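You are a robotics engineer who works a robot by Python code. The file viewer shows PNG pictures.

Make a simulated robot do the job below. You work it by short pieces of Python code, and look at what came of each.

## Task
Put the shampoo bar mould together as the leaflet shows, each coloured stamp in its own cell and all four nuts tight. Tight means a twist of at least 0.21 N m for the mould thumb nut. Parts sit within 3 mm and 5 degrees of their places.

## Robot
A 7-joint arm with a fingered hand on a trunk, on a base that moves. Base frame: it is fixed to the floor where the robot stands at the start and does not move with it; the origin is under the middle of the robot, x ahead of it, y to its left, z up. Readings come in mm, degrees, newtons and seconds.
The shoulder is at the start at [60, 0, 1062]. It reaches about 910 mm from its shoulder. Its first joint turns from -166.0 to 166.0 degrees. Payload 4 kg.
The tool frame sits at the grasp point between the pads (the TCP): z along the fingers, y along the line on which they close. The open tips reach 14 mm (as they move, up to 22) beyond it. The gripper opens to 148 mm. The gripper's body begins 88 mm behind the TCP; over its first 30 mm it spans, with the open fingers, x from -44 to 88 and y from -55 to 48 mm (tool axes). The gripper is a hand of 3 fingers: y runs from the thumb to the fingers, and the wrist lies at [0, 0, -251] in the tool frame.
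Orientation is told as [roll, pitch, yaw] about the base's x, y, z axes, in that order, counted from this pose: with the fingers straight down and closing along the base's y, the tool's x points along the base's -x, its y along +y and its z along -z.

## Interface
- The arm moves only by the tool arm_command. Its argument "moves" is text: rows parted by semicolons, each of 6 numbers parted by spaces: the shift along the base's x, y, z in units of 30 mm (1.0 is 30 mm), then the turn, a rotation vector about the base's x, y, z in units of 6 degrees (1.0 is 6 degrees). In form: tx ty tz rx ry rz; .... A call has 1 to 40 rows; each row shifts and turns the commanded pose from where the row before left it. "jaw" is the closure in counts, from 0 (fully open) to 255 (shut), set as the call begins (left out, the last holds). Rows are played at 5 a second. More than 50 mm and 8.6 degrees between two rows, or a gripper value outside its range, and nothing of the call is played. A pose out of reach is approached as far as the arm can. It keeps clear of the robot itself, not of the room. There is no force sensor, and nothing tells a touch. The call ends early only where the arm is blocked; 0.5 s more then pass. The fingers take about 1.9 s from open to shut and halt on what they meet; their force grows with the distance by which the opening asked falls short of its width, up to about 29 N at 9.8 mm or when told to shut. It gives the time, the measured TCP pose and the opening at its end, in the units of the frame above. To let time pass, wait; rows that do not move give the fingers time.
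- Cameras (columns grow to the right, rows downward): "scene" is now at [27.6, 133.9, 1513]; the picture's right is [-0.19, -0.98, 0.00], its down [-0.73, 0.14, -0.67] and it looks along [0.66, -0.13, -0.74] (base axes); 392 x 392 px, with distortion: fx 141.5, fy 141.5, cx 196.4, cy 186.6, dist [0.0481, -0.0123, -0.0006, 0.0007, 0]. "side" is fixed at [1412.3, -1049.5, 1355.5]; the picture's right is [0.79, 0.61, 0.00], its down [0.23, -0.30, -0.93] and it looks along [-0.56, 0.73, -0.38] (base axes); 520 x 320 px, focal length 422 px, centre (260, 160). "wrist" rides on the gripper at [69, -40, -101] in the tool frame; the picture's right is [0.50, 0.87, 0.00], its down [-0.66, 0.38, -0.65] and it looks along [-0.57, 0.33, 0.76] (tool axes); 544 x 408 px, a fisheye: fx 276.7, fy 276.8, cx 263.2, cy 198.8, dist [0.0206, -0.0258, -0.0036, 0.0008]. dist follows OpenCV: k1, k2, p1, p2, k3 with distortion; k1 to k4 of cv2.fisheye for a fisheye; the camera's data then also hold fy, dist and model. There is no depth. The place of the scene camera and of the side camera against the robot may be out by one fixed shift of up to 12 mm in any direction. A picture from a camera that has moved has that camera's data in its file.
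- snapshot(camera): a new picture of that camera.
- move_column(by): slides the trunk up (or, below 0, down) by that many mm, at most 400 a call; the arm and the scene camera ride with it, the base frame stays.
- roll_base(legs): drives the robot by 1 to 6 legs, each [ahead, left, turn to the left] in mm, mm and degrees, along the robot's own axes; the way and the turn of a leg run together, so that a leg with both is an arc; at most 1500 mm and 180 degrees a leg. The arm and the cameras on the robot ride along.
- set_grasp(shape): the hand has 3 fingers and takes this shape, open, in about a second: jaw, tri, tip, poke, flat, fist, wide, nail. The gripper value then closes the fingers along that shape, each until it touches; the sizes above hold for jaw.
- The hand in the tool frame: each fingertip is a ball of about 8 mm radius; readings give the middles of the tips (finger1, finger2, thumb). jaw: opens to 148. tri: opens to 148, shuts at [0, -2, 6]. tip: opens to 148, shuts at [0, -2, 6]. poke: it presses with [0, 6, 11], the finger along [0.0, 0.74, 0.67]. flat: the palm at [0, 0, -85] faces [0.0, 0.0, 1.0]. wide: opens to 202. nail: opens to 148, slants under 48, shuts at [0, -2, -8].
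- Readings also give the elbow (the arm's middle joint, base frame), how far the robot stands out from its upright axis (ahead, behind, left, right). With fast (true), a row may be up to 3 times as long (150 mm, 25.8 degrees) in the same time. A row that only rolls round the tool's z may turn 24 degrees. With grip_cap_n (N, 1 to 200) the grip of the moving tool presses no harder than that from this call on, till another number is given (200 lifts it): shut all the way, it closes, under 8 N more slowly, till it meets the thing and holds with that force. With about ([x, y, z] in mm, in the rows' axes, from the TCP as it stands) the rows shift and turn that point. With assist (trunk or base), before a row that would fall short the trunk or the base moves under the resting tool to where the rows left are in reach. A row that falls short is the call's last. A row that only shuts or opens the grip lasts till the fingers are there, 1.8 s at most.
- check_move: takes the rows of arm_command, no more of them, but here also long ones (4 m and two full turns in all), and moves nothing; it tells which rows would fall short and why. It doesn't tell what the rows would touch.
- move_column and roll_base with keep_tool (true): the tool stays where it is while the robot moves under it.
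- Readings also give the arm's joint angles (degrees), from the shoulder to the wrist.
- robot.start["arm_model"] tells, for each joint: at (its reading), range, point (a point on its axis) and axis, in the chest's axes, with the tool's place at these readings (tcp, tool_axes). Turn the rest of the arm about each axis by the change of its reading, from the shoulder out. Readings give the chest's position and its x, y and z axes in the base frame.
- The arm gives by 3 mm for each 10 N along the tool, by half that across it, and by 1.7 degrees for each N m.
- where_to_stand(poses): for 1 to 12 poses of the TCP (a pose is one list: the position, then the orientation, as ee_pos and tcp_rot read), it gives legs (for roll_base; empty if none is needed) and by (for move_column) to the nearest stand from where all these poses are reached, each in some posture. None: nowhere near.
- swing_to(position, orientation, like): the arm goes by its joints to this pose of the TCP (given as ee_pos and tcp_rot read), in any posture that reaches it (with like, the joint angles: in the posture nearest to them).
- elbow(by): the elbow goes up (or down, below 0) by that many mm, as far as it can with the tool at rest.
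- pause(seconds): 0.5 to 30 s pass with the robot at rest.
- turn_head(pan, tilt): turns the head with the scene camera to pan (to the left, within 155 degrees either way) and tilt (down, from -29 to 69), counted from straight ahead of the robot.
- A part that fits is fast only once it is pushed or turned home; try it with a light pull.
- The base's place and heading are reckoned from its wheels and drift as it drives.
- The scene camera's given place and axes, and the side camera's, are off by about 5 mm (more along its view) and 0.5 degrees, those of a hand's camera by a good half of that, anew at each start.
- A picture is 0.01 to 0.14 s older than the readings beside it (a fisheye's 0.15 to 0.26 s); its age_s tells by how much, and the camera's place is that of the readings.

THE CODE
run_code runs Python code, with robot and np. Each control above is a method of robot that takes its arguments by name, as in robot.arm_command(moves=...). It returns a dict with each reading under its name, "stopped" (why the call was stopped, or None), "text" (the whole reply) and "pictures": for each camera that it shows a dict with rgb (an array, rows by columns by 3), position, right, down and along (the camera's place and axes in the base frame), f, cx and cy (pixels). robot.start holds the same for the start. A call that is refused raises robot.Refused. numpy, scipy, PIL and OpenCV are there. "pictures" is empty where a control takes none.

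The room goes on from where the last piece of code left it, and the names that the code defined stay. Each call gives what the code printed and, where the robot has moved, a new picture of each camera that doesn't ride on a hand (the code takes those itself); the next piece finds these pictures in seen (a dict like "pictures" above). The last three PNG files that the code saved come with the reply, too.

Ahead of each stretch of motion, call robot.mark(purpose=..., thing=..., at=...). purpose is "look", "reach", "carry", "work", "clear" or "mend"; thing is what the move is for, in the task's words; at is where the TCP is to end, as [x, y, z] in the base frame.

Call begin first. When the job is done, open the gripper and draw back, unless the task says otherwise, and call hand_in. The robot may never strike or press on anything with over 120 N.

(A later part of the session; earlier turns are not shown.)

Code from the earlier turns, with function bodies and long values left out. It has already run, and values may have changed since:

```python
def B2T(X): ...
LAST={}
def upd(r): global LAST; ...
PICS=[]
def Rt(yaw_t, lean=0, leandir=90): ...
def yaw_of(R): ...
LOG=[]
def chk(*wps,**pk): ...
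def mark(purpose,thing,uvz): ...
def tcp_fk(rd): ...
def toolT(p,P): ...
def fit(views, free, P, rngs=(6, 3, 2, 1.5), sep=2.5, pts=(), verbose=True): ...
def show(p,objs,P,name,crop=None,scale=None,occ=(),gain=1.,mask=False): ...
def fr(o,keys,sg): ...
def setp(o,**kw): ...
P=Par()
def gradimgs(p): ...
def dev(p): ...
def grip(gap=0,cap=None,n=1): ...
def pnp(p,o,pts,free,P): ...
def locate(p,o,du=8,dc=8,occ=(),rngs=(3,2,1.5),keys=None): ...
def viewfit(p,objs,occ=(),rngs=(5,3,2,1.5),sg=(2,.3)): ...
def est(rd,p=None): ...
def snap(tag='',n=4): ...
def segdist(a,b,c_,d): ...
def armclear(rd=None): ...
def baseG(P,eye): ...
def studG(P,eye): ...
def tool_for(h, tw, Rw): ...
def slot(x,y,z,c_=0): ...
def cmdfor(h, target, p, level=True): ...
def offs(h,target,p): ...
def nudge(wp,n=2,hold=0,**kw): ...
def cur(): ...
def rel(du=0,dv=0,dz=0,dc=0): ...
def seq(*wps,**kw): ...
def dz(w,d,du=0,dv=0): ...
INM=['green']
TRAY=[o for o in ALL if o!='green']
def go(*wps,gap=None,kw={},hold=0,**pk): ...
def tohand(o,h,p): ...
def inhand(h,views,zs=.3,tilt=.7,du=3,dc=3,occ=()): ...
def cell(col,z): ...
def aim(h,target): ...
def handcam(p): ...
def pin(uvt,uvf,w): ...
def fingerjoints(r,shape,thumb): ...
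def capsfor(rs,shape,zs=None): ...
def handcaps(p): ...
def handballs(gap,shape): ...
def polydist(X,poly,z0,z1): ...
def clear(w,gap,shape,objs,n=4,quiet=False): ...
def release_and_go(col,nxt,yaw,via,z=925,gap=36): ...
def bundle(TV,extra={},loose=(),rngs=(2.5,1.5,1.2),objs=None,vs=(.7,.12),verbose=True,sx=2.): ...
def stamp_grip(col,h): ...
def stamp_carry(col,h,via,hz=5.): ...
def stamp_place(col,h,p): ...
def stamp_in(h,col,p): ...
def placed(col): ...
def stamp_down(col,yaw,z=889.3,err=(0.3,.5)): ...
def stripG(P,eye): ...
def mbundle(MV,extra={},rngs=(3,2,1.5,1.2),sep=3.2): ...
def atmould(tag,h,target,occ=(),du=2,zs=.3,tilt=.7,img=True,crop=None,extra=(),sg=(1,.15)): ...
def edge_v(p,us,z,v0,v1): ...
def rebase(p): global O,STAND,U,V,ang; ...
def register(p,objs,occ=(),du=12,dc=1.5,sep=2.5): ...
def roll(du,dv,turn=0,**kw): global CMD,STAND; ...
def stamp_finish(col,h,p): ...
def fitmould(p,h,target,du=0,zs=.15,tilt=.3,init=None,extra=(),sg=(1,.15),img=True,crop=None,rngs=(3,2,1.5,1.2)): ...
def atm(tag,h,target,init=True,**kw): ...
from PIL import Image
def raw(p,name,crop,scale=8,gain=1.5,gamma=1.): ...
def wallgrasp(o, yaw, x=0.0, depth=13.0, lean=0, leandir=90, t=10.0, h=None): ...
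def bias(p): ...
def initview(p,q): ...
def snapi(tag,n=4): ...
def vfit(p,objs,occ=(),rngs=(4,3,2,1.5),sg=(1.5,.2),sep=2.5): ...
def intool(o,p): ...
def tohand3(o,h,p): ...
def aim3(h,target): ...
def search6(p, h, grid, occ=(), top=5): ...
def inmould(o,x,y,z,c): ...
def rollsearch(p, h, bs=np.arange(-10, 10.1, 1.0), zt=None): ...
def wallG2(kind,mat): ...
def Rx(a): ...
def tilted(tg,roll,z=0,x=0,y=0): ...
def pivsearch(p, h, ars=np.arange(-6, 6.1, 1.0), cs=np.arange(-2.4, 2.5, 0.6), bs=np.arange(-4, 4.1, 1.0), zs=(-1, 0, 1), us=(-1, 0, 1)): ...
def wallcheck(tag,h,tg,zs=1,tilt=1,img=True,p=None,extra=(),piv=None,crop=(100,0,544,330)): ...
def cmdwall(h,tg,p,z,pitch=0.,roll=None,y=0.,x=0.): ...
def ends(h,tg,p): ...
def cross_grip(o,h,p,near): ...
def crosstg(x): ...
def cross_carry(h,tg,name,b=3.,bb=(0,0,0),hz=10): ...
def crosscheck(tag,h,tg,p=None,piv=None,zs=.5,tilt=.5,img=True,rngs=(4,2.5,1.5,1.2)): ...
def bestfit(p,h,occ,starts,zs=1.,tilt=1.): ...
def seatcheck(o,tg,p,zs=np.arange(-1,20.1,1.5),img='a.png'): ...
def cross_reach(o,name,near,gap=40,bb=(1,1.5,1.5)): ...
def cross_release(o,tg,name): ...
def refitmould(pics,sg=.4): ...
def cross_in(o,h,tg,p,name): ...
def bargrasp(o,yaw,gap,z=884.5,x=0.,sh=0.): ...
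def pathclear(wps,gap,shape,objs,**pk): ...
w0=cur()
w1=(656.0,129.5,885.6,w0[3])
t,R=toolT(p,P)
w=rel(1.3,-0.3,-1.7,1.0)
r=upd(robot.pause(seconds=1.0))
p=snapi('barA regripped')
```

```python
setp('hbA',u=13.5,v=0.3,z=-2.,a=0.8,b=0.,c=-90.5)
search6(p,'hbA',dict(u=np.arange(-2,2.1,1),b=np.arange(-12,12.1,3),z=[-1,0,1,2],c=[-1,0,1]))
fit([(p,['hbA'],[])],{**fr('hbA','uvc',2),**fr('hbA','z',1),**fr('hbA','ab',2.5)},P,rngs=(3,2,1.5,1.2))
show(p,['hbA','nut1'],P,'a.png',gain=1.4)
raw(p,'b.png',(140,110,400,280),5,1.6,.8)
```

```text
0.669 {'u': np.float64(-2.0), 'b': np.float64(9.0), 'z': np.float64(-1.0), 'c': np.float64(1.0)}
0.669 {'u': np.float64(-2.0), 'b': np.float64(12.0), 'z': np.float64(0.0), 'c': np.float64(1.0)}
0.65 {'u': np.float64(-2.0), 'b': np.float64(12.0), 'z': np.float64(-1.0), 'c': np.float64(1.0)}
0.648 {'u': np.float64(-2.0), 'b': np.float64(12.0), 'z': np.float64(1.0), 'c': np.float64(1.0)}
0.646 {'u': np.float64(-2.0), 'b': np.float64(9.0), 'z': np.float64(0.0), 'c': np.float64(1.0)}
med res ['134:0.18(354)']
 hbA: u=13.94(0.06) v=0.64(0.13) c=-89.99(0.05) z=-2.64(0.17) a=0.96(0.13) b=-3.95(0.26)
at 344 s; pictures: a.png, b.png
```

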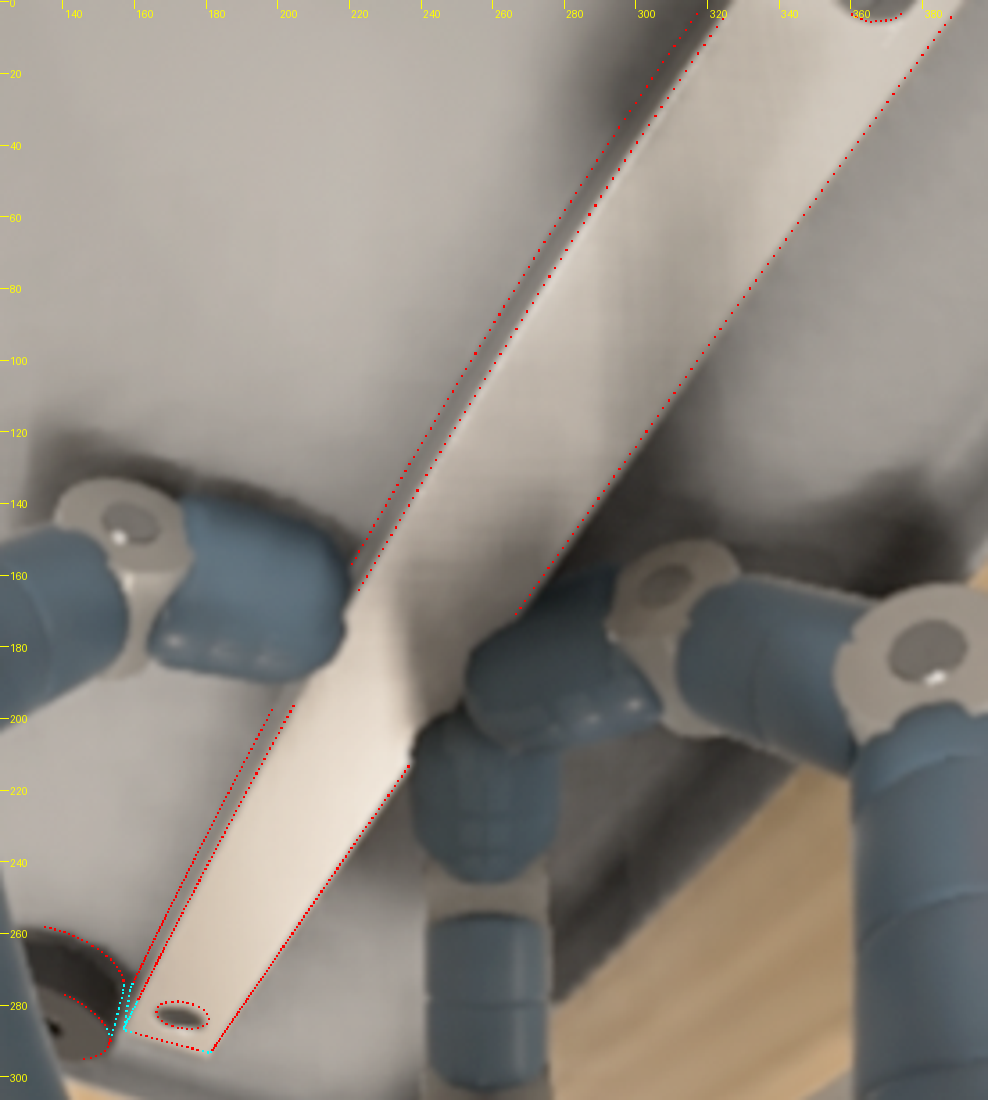

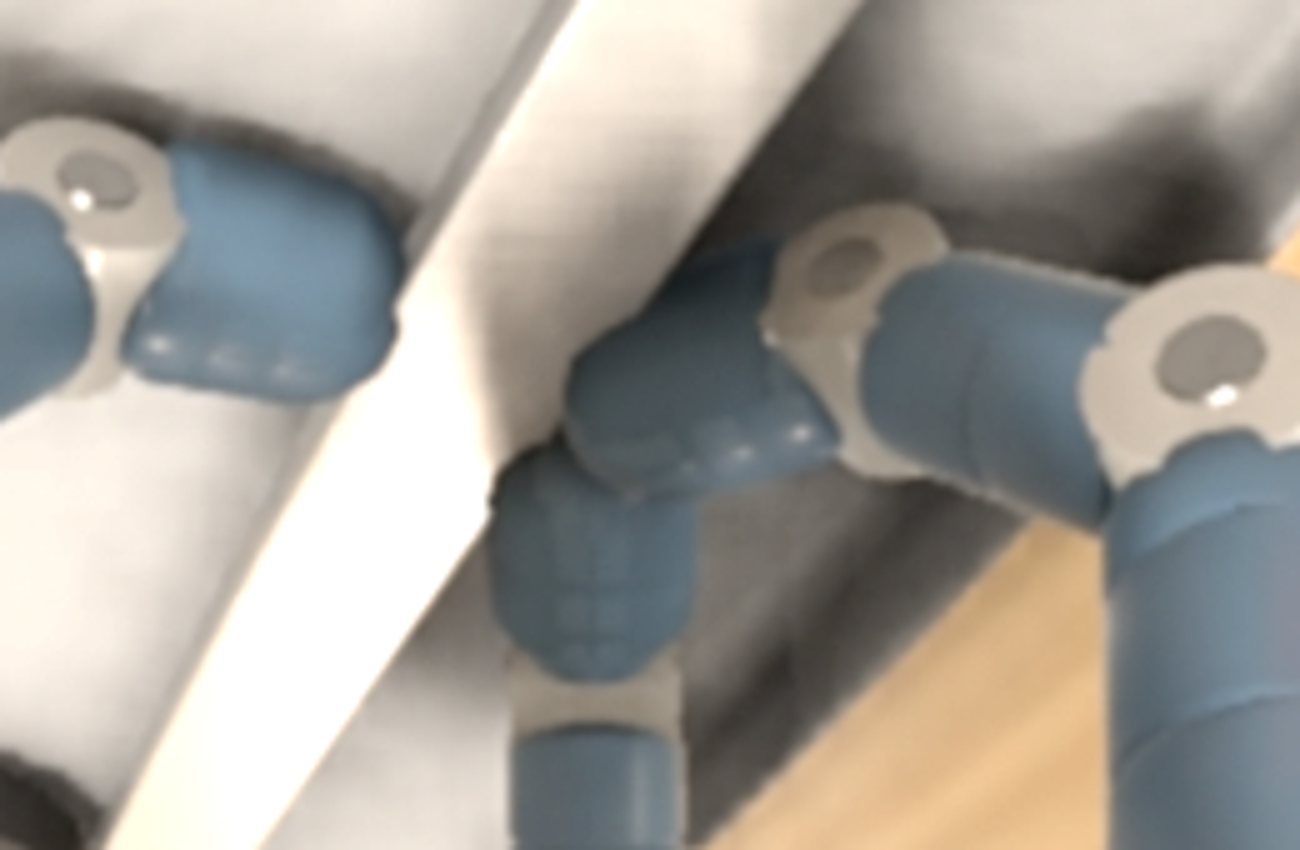

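```python
mark('carry','clamp bar (right)',(368,403,943))
w0=cur()
seq(dz(w0,1.5),dz(w0,4),dz(w0,8),dz(w0,12),dz(w0,15),dz(w0,15),dz(w0,15))
print(LAST['fingertips'])
p1=snapi('barA lifted 2')
search6(p1,'hbA',dict(u=np.arange(-5,2.1,1),a=np.arange(-3,3.1,1.5),z=[-1,0,1],c=[-2,-1,0,1,2]),top=2)
fit([(p1,['hbA'],[])],{**fr('hbA','uvc',2),**fr('hbA','z',1),**fr('hbA','ab',1.5)},P,rngs=(3,2,1.5,1.2))
r=upd(robot.pause(seconds=1.0)); print(r['fingertips'],r['finger_gap'])
p=snapi('barA lifted 2b')
fit([(p,['hbA'],[])],{**fr('hbA','uvc',2),**fr('hbA','z',1),**fr('hbA','ab',1.5)},P,rngs=(3,2,1.5,1.2))
show(p,['hbA','nut1'],P,'a.png',gain=1.4)
d=np.abs(p['rgb'].astype(float)/p['rgb'].mean()*p1['rgb'].mean()-p1['rgb'].astype(float)).mean(2); Image.fromarray(np.clip(d*8,0,255).astype(np.uint8)).resize((1088,816)).save('b.png')
```

```text
t 345.7 cmd [657.3 129.2 898.9] yaw 88.1 err [-0.7 -0.4 -0.8] [ 0.1 -0.1 -0.1] gap 25.2 q [7.5, 53.6, -63.1, 120.8, 65.8, 51.8, 87.9]  
[[4.5, 2.5, -10.5], [-7.2, 2.1, -10.4], [-0.1, -28.7, -8.9]]
  pic 135 barA lifted 2 n 5 track err [-0.6 -0.5 -1.2] [ 0.06 -0.15 -0.09]
0.577 {'u': np.float64(0.0), 'a': np.float64(1.5), 'z': np.float64(0.0), 'c': np.float64(-1.0)}
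0.576 {'u': np.float64(0.0), 'a': np.float64(-1.5), 'z': np.float64(1.0), 'c': np.float64(0.0)}
med res ['135:0.19(335)']
 hbA: u=13.93(0.07) v=0.61(0.12) c=-90.50(0.04) z=-2.67(0.17) a=1.12(0.12) b=-4.51(0.30)
[[4.5, 2.5, -10.5], [-7.2, 2.1, -10.4], [-0.1, -28.7, -8.9]] 25.2
  pic 136 barA lifted 2b n 5 track err [-0.6 -0.5 -1.3] [ 0.01 -0.14 -0.05]
med res ['136:0.19(331)']
 hbA: u=13.87(0.07) v=0.63(0.14) c=-90.44(0.04) z=-2.84(0.17) a=0.98(0.12) b=-4.44(0.29)
at 347 s; pictures: scene, side, a.png, b.png
```

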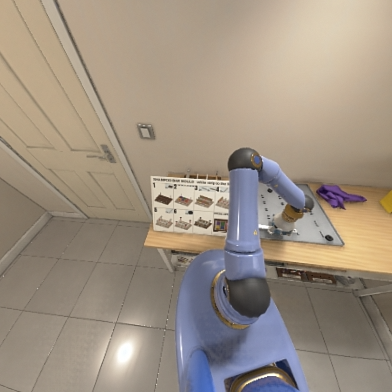

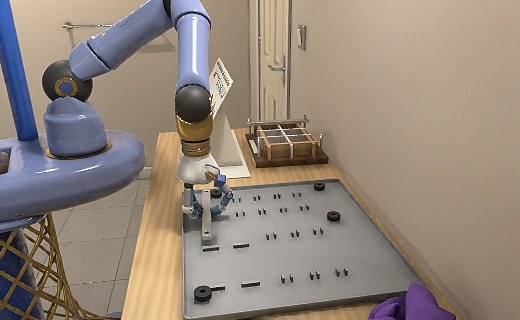

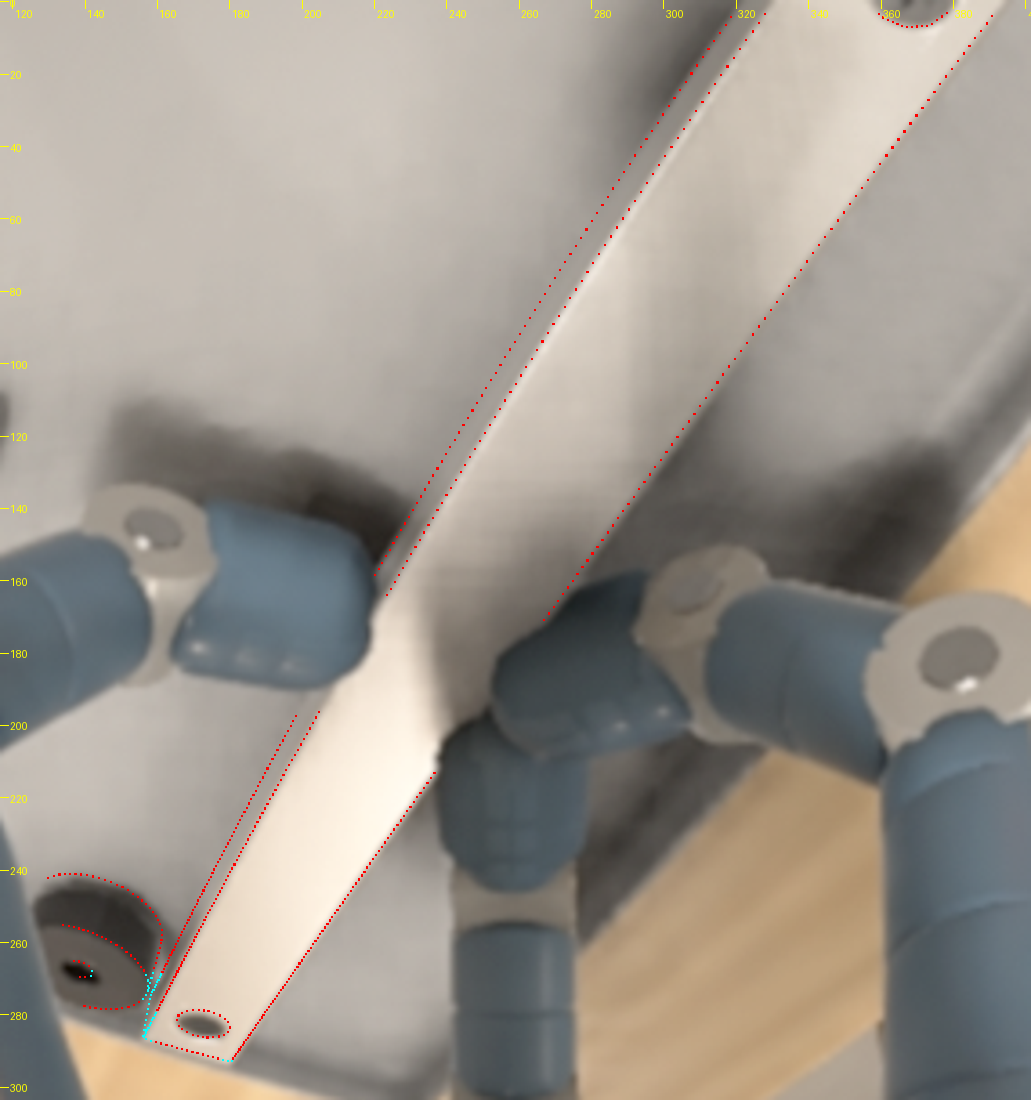

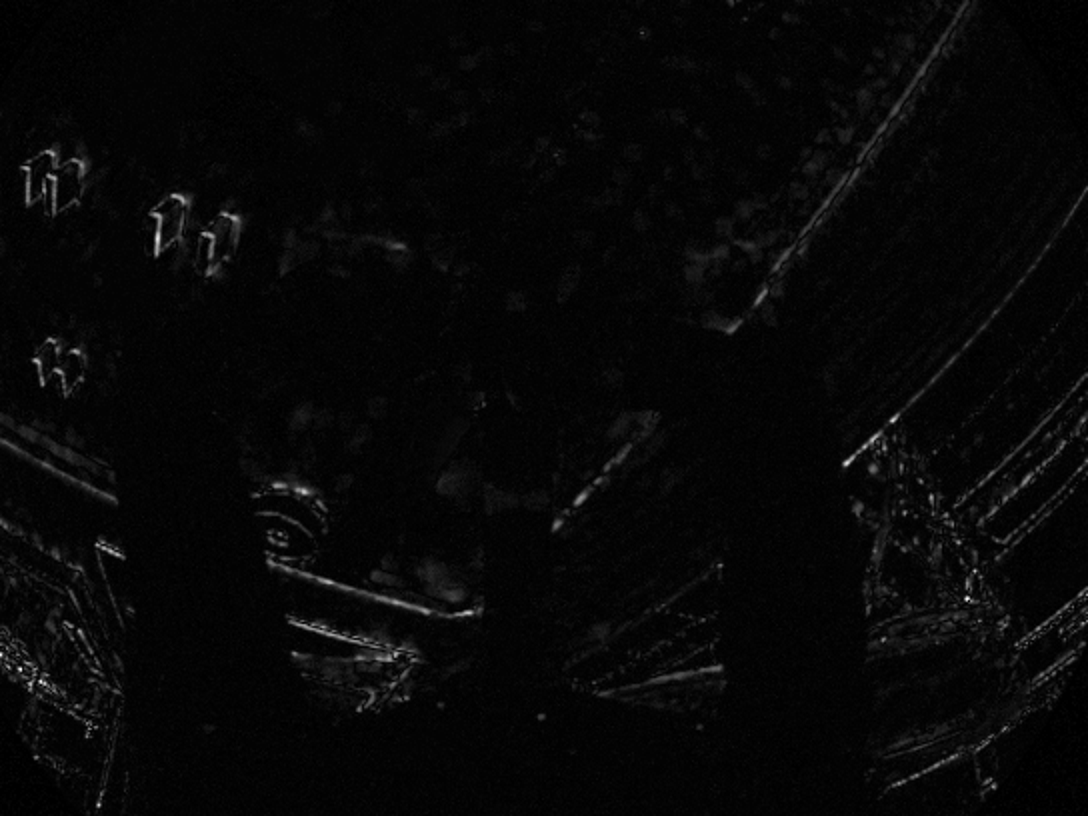

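```python
tgbR=slot(P['mb.sx'],0,0,90)
if 'barA' in TRAY: TRAY.remove('barA')
w=aim3('hbA',tilted(tgbR,0,z=72)); print(w[:3],yaw_of(w[3]))
yw=-90.2-P['hbA.c']-180+0.0; 
wh=(tgbR[0][0]+P['hbA.u']-0.8,tgbR[0][1]+P['hbA.v']+1.0,974.5,Rt(-179.9))
wps=[dz(cur(),35),(615,260,975,-232),(485,397,988,-186),(wh[0]+18,wh[1],986,-180),wh]
print(wh[:3],chk(*wps,vmax=32,acc=5,wmax=7)[:200])
pathclear(wps,25,'nail',['studs']+INM,vmax=32,acc=5,wmax=7)
mark('carry','clamp bar (right)',(wh[0],wh[1],943))
go(*wps,vmax=32,acc=5,wmax=7,hold=2)
armclear()
p=snap('bar over right studs'); n='v%d'%p['id']
setp(n,u=-0.3,v=-1.1,z=0.5,a=0,b=0.25,c=0.15)
p,d,e=crosscheck('x','hbA',tgbR,p=p,zs=.2,tilt=.5,img=False)
print(bias(p))
show(p,['base','studs','strip','hbA']+INM,P,'a.png',gain=1.4)
```

```text
(np.float64(367.8481016210788), np.float64(403.42004696658654), np.float64(975.4364674746474)) -179.8058061765792
(np.float64(367.3128790315387), np.float64(404.42256346943884), 974.5) every row is in reach
fingertips at the last pose, as now bent (base frame): [[784.0, -69.0, 985.0], [776.0, -77.0, 985.0], [758.0, -52.0, 984.0]]
24 rows; path clear [(18.5, 'rim', 'f0.2', [657.0, 129.0, 902.0]), (33.5, 'lW', 'f2.2', [367.0, 404.0, 974.0]), (34.3, 'c1', 'f2.2', [367.0, 404.0, 974.0]), (40.7, 'WALL', 'cam', [377.0, 404.0, 981.0]), (47.1, 'lB', 'f0.2', [367.0, 404.0, 974.0])]
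t 352.0 cmd [367.3 404.4 974.5] yaw -179.9 err [0.1 0.6 1.7] [ 0.   0.  -0.1] gap 25.2 q [-12.7, 56.9, -49.1, 71.3, 42.4, 69.9, 69.8]  
   elbow [ 282.  103. 1312.] axis distance to leaflet top: upper 207 fore 124 hand 176
  pic 137 bar over right studs n 5 track err [0.3 0.1 1.5] [-0.04  0.01 -0.12]
med res ['137:0.12(747)']
 v137: u=1.57(0.05) v=0.01(0.07) z=-0.24(0.11) a=0.08(0.06) b=0.00(0.04) c=0.07(0.03)
med res ['137:0.29(367)']
 hbA: u=13.88(0.05) v=0.66(0.14) c=-90.35(0.05) z=-2.65(0.14) a=0.79(0.12) b=-3.71(0.28)
   along,across,up [ 1.12 -1.07 73.55] roll,pitch,yaw [ 3.71  0.77 -0.1 ] ends [[1.1, -1.0, 74.8], [1.1, -1.2, 72.3]] [[4.5, 2.5, -10.5], [-7.2, 2.1, -10.4], [-0.1, -28.7, -8.9]]
[1.88 0.15 1.21]
at 352 s; pictures: scene, side, a.png
```

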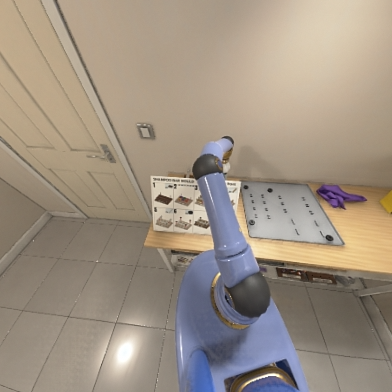

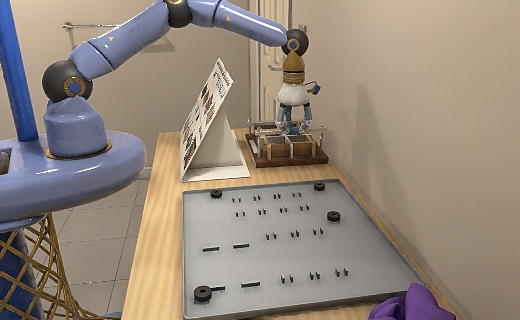

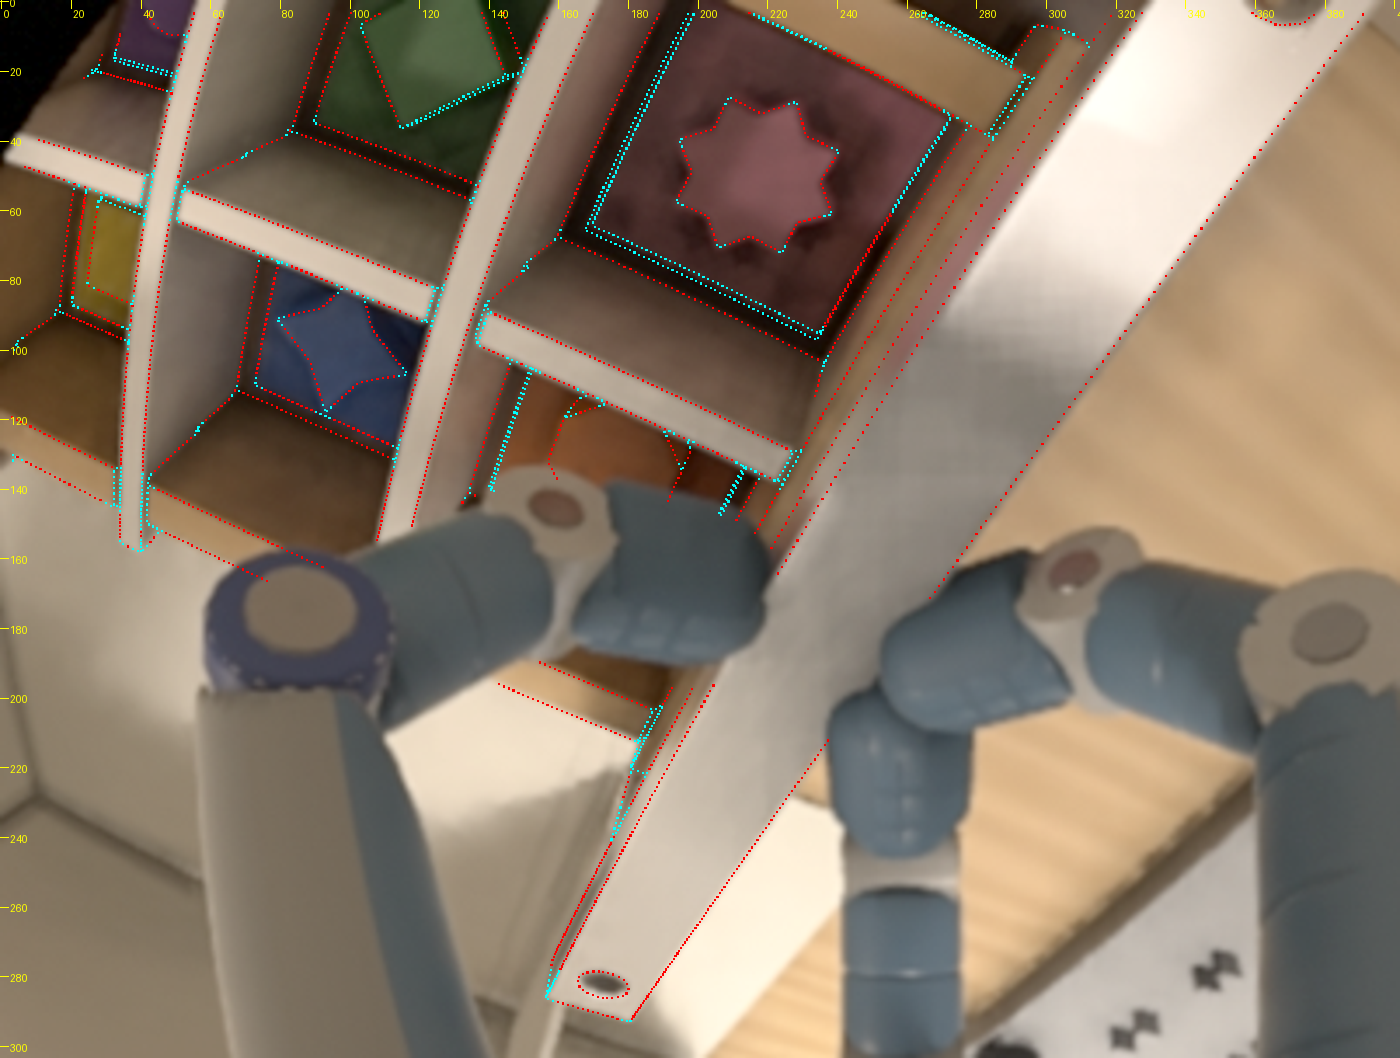

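```python
nudge(rel(-1.1,-0.9,-5,0.05),2,hold=2)
p,d,e=crosscheck('barA 2mm over studs','hbA',tgbR,zs=.1,tilt=.3,img=False)
show(p,['base','studs','strip','hbA']+INM,P,'a.png',gain=1.3)
```

```text
t 352.9 cmd [366.2 403.5 969.5] yaw -179.8 err [ 0.   0.3 -0.3] [-0.1  -0.   -0.15] gap 25.2 q [-12.9, 57.2, -48.9, 71.8, 42.6, 69.2, 69.8]  
  pic 138 barA 2mm over studs n 5 track err [ 0.  -0.   0.2] [-0.06 -0.01 -0.18]
med res ['138:0.11(717)']
 v138: u=1.17(0.05) v=0.20(0.08) z=0.43(0.11) a=0.05(0.05) b=0.01(0.04) c=0.12(0.03)
med res ['138:0.30(335)']
 hbA: u=13.86(0.05) v=0.47(0.13) c=-90.43(0.05) z=-2.62(0.09) a=0.92(0.12) b=-3.62(0.24)
   along,across,up [ 0.42  0.68 67.95] roll,pitch,yaw [ 3.61  0.95 -0.13] ends [[0.4, 0.8, 69.5], [0.4, 0.5, 66.4]] [[4.5, 2.5, -10.5], [-7.2, 2.1, -10.4], [-0.1, -28.7, -8.9]]
at 353 s; pictures: scene, side, a.png
```

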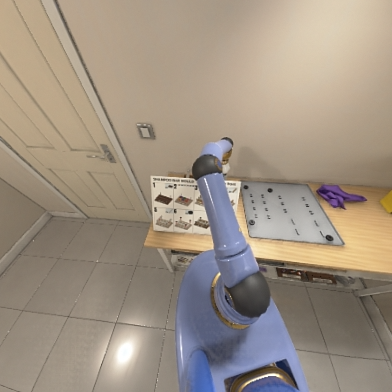

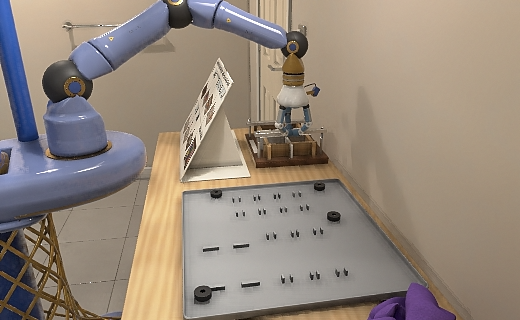

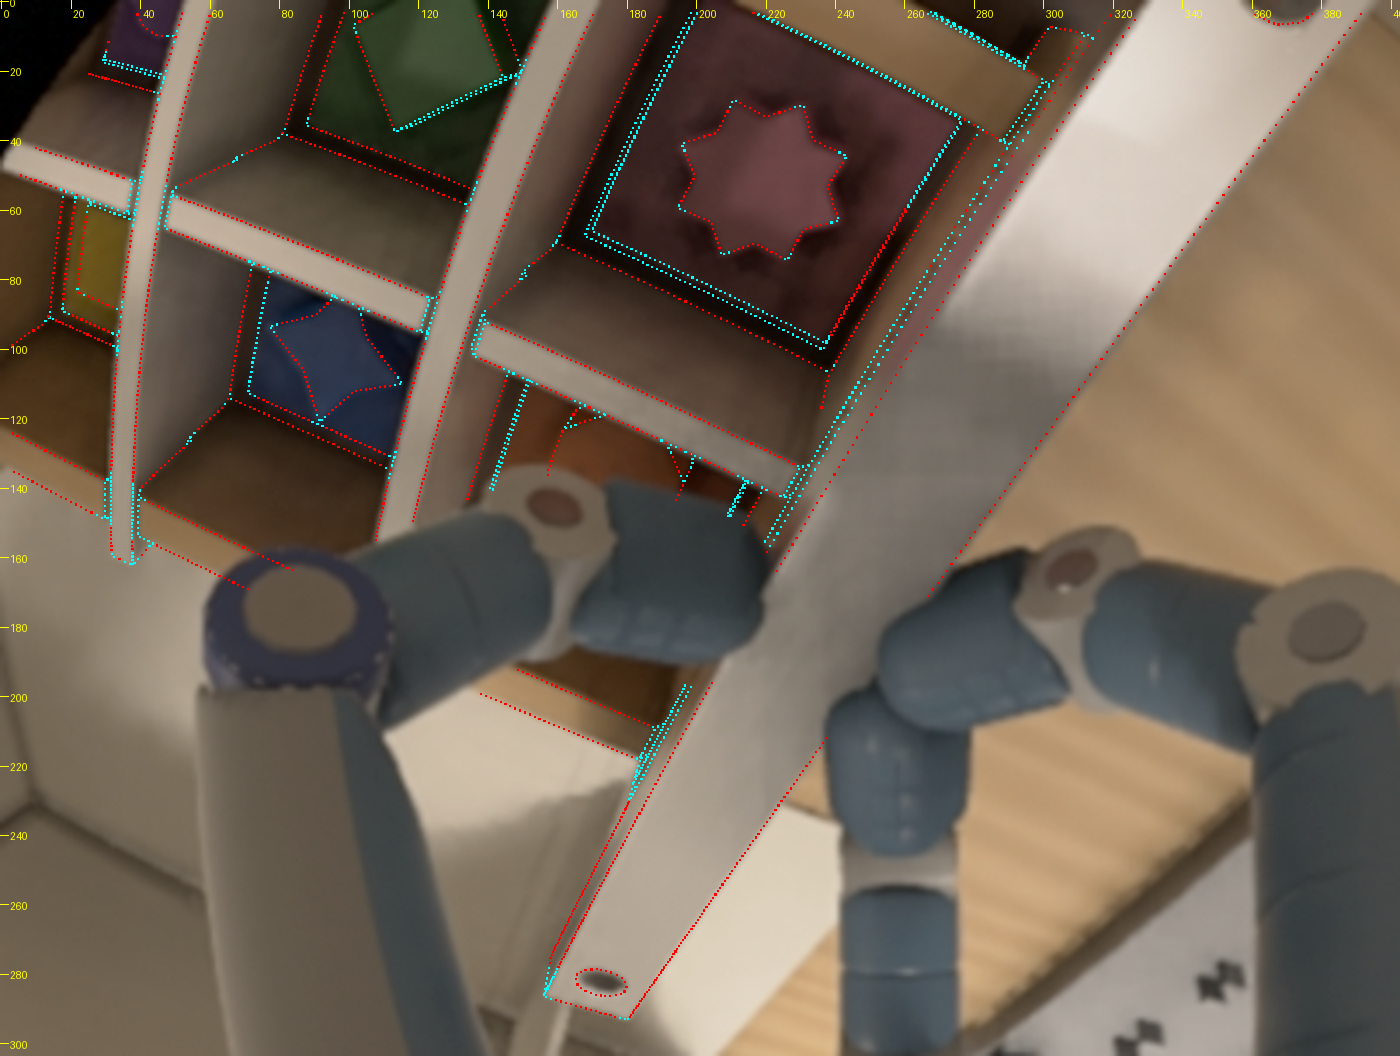

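```python
w1=rel(0.1,-0.2,-1.5,0.05)
seq(w1,dz(w1,-2),dz(w1,-4.5),dz(w1,-6.5),dz(w1,-6.5),dz(w1,-6.5))
p,d,e=crosscheck('barA on studs 6mm','hbA',tgbR,zs=.15,tilt=.7,img=False)
show(p,['base','studs','strip','hbA']+INM,P,'a.png',gain=1.3)
```

```text
t 354.2 cmd [366.3 403.3 961.5] yaw -179.8 err [ 0.1 -1.3  0.7] [ 0.   0.  -0.3] gap 25.2 q [-13.0, 57.5, -48.5, 72.6, 42.9, 68.1, 69.5]  
  pic 139 barA on studs 6mm n 5 track err [ 0.1 -1.2  0.5] [-0.   -0.03 -0.29]
med res ['139:0.11(760)']
 v139: u=1.18(0.04) v=0.77(0.07) z=0.40(0.09) a=0.03(0.05) b=-0.02(0.04) c=0.14(0.03)
med res ['139:0.26(311)']
 hbA: u=13.87(0.07) v=0.41(0.13) c=-90.50(0.05) z=-2.57(0.12) a=0.84(0.13) b=-3.46(0.34)
   along,across,up [-0.28  0.48 60.33] roll,pitch,yaw [ 3.41  0.83 -0.23] ends [[-0.3, 0.8, 61.7], [-0.3, 0.1, 59.0]] [[4.5, 2.5, -10.5], [-7.2, 2.1, -10.4], [-0.1, -28.7, -8.9]]
at 354 s; pictures: scene, side, a.png
```

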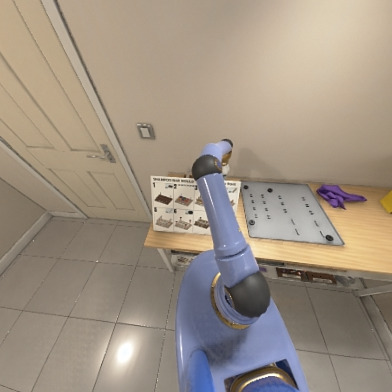

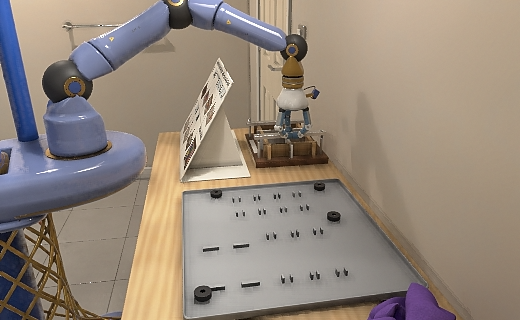

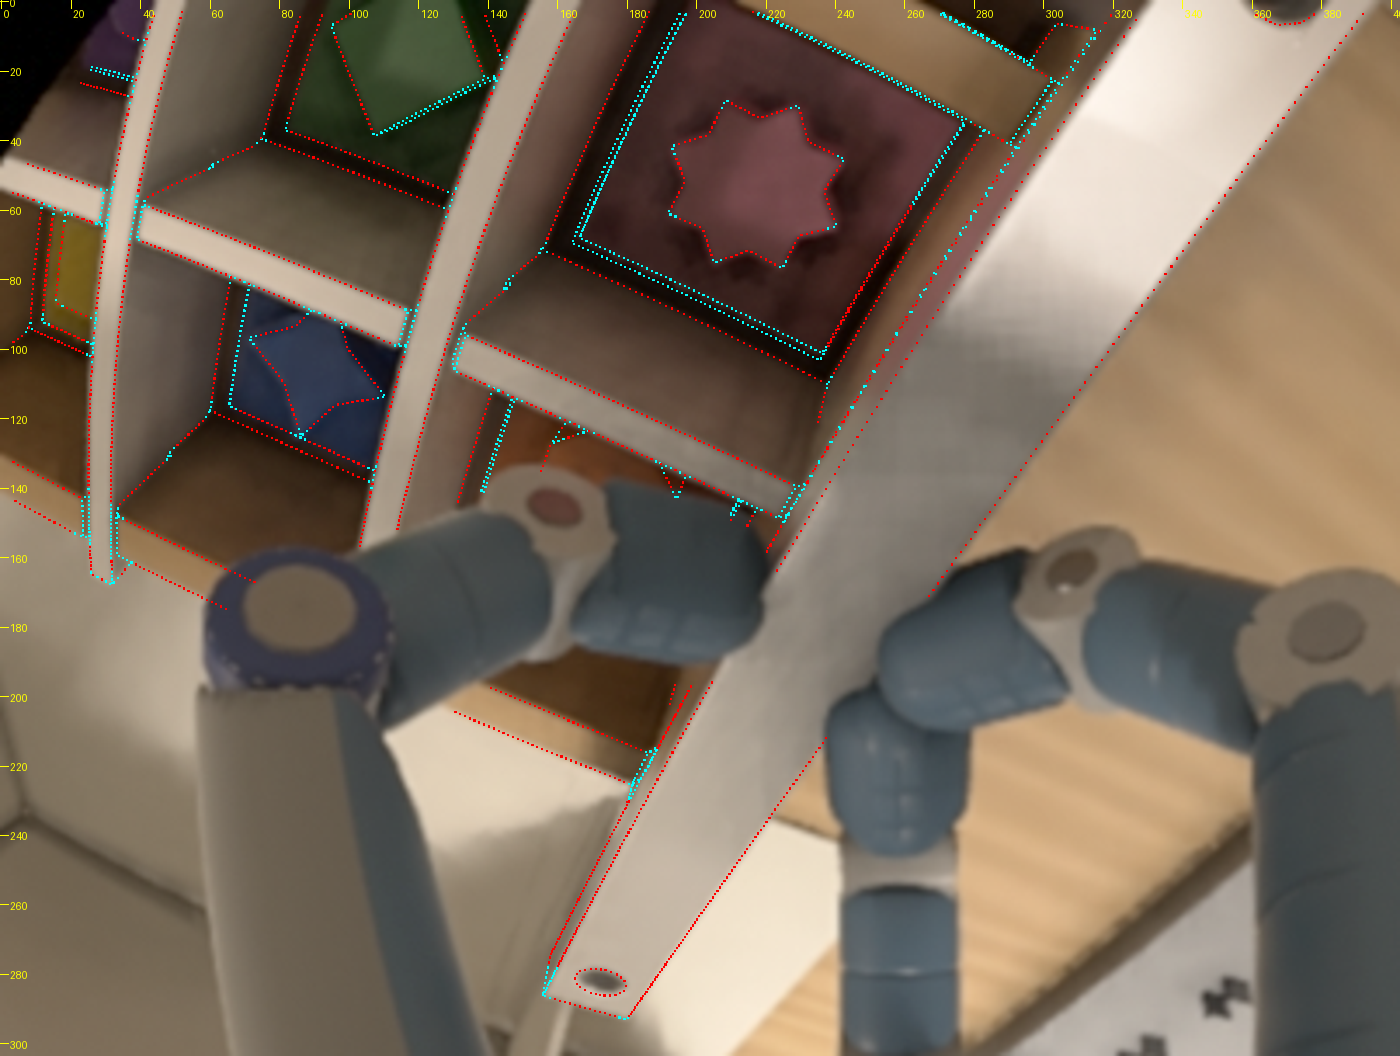

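```python
w0=rel(0,0.2,0,0.1)
seq(dz(w0,-3),dz(w0,-7.5),dz(w0,-12),dz(w0,-15.5),dz(w0,-17.5),dz(w0,-18.3),dz(w0,-18.3),dz(w0,-18.3))
p,d,e=crosscheck('barA landed','hbA',tgbR,zs=.15,tilt=.5,img=False)
show(p,['base','studs','strip','hbA']+INM,P,'a.png',gain=1.3)
```

```text
t 356.1 cmd [366.3 403.5 943.2] yaw -179.7 err [ 0.6 -0.8 -1.4] [-0.1 -0.1  0.1] gap 25.2 q [-13.0, 59.7, -48.8, 72.9, 44.9, 66.7, 67.9]  
  pic 140 barA landed n 5 track err [ 1.5 -0.9 -0.3] [-0.05 -0.08  0.11]
med res ['140:0.16(779)']
 v140: u=0.26(0.03) v=0.86(0.05) z=-0.35(0.05) a=0.04(0.04) b=-0.03(0.03) c=0.15(0.02)
med res ['140:0.30(355)']
 hbA: u=13.97(0.05) v=0.68(0.12) c=-90.91(0.05) z=-2.35(0.12) a=0.35(0.13) b=-3.61(0.27)
   along,across,up [-0.11  0.1  40.63] roll,pitch,yaw [ 3.49  0.41 -0.15] ends [[-0.1, 0.3, 41.3], [-0.1, -0.1, 39.9]] [[4.5, 2.5, -10.5], [-7.2, 2.1, -10.4], [-0.1, -28.7, -8.9]]
at 356 s; pictures: scene, side, a.png
```

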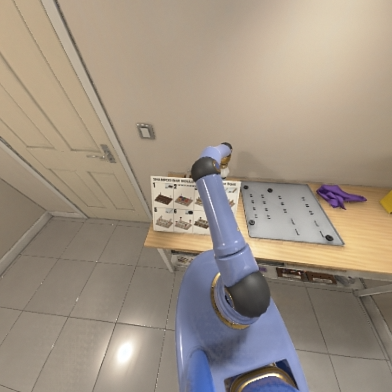

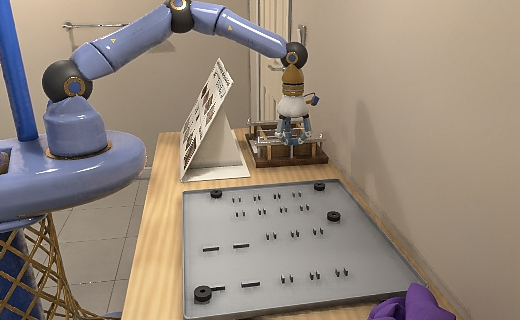

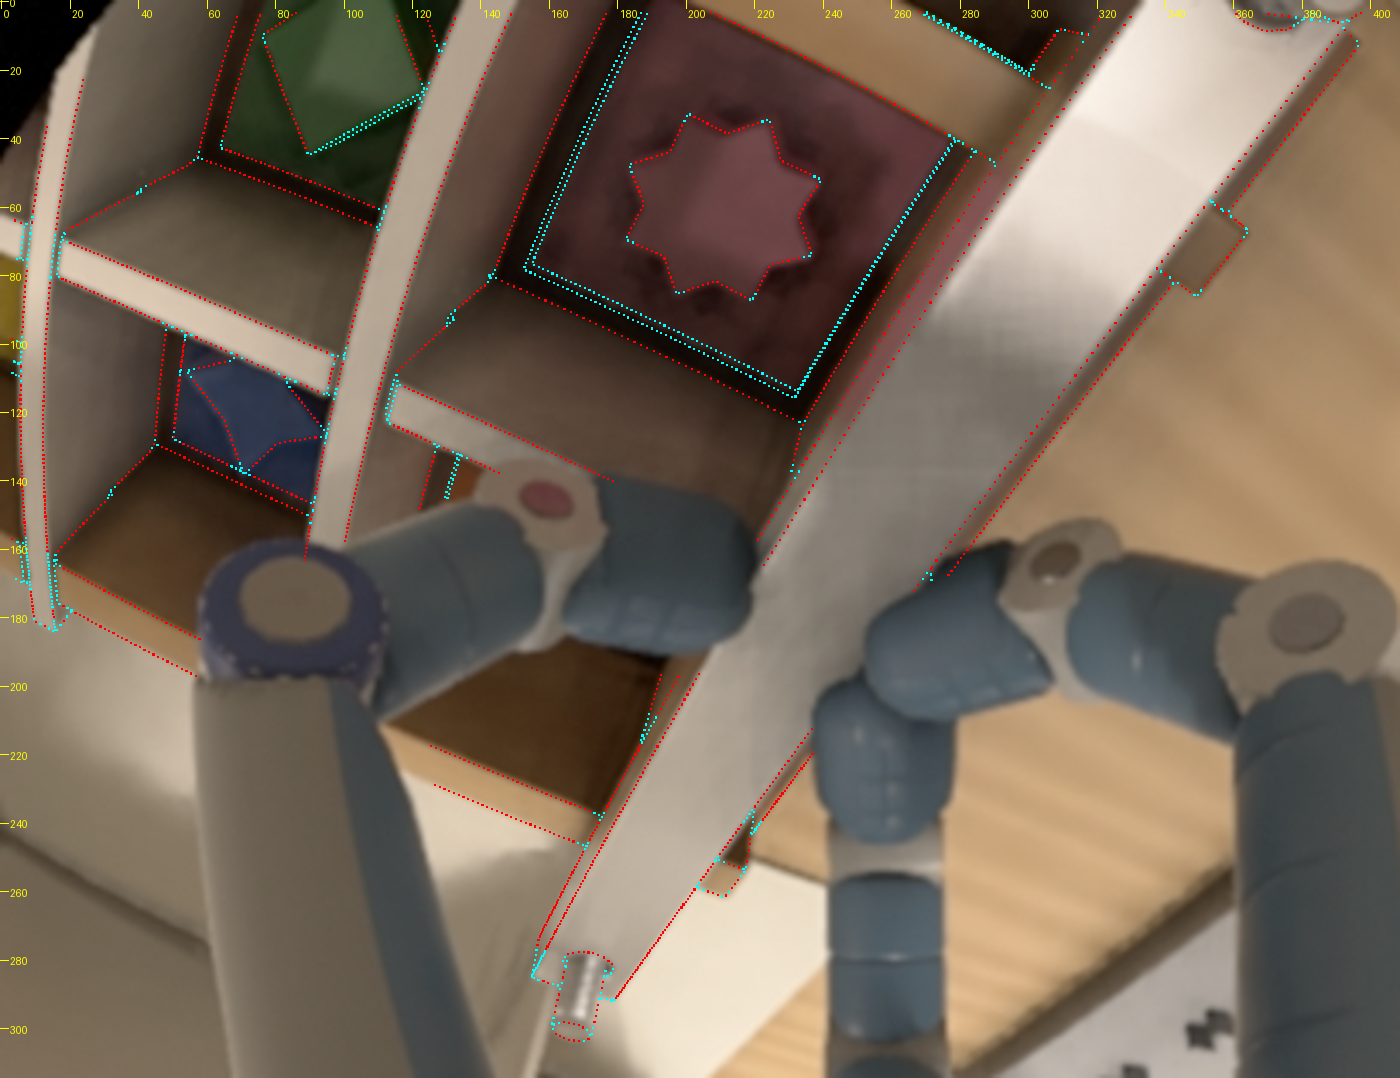

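```python
mark('clear','clamp bar (right)',(372,400,1000))
grip(47,n=2)
w0=cur()
go(dz(w0,30),dz(w0,58,6,-4),gap=47,hold=1)
inmould('barA',P['mb.sx'],0,40.4,90)
r=upd(robot.set_grasp(shape='tri')); print(r['fingertips'],r['finger_gap'])
p=snapi('right bar released')
vfit(p,['base','studs','strip']+[o for o in INM if o[0] in 'lc' and len(o)==2],occ=['barB','barA'])
fit([(p,['barA'],[])],{**fr('barA','uv',1.5),**fr('barA','z',1.5),**fr('barA','c',1),**fr('barA','ab',1)},P,rngs=(3,2,1.5))
show(p,['base','studs','strip']+INM,P,'a.png',gain=1.4)
s=robot.snapshot(camera='side')['pictures']['side']
acc=np.mean([robot.snapshot(camera='side')['pictures']['side']['rgb'].astype(float) for _ in range(6)],0)
Image.fromarray(acc.astype(np.uint8)[40:200,160:360]).resize((1400,1120),Image.BICUBIC).save('b.png')
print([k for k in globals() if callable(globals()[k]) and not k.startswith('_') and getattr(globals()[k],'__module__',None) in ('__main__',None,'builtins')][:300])
```

```text
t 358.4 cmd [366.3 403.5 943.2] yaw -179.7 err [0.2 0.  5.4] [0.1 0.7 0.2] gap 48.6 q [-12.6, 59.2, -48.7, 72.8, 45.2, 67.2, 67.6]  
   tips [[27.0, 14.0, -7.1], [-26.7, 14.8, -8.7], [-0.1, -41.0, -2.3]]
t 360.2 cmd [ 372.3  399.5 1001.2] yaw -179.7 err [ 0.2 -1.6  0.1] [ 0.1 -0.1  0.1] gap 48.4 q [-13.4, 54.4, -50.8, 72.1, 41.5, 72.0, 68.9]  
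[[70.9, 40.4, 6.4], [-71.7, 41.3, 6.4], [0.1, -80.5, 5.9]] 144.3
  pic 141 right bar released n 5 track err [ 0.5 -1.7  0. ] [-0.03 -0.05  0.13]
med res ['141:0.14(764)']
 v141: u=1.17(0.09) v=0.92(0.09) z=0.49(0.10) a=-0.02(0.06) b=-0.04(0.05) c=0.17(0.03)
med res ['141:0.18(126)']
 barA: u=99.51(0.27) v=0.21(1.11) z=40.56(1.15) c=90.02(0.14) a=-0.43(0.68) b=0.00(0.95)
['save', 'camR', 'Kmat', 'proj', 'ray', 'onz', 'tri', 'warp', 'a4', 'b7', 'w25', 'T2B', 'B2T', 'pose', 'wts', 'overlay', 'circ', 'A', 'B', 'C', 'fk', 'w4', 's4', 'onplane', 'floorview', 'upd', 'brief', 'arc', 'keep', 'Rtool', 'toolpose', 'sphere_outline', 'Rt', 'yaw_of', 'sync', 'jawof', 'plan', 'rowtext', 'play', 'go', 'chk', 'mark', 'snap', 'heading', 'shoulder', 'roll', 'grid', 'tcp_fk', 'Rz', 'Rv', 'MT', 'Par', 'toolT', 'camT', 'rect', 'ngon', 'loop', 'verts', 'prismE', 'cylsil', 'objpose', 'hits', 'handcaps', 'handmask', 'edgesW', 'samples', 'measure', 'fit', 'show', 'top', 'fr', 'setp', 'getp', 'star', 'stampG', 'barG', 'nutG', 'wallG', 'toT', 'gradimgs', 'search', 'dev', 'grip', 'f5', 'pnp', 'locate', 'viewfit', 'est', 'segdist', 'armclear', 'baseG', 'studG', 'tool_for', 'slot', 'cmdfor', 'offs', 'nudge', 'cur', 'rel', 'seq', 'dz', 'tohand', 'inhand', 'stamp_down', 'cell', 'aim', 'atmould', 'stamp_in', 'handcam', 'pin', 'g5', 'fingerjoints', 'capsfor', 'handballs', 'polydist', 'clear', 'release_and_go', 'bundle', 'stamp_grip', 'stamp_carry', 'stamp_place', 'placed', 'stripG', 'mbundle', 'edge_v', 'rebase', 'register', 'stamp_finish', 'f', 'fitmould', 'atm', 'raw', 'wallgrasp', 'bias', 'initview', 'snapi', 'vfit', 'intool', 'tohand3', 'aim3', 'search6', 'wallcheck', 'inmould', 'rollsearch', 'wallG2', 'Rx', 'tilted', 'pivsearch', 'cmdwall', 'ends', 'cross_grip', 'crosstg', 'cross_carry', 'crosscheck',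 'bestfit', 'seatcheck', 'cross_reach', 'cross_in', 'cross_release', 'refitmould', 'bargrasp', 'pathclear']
at 361 s; pictures: scene, side, a.png, b.png
```

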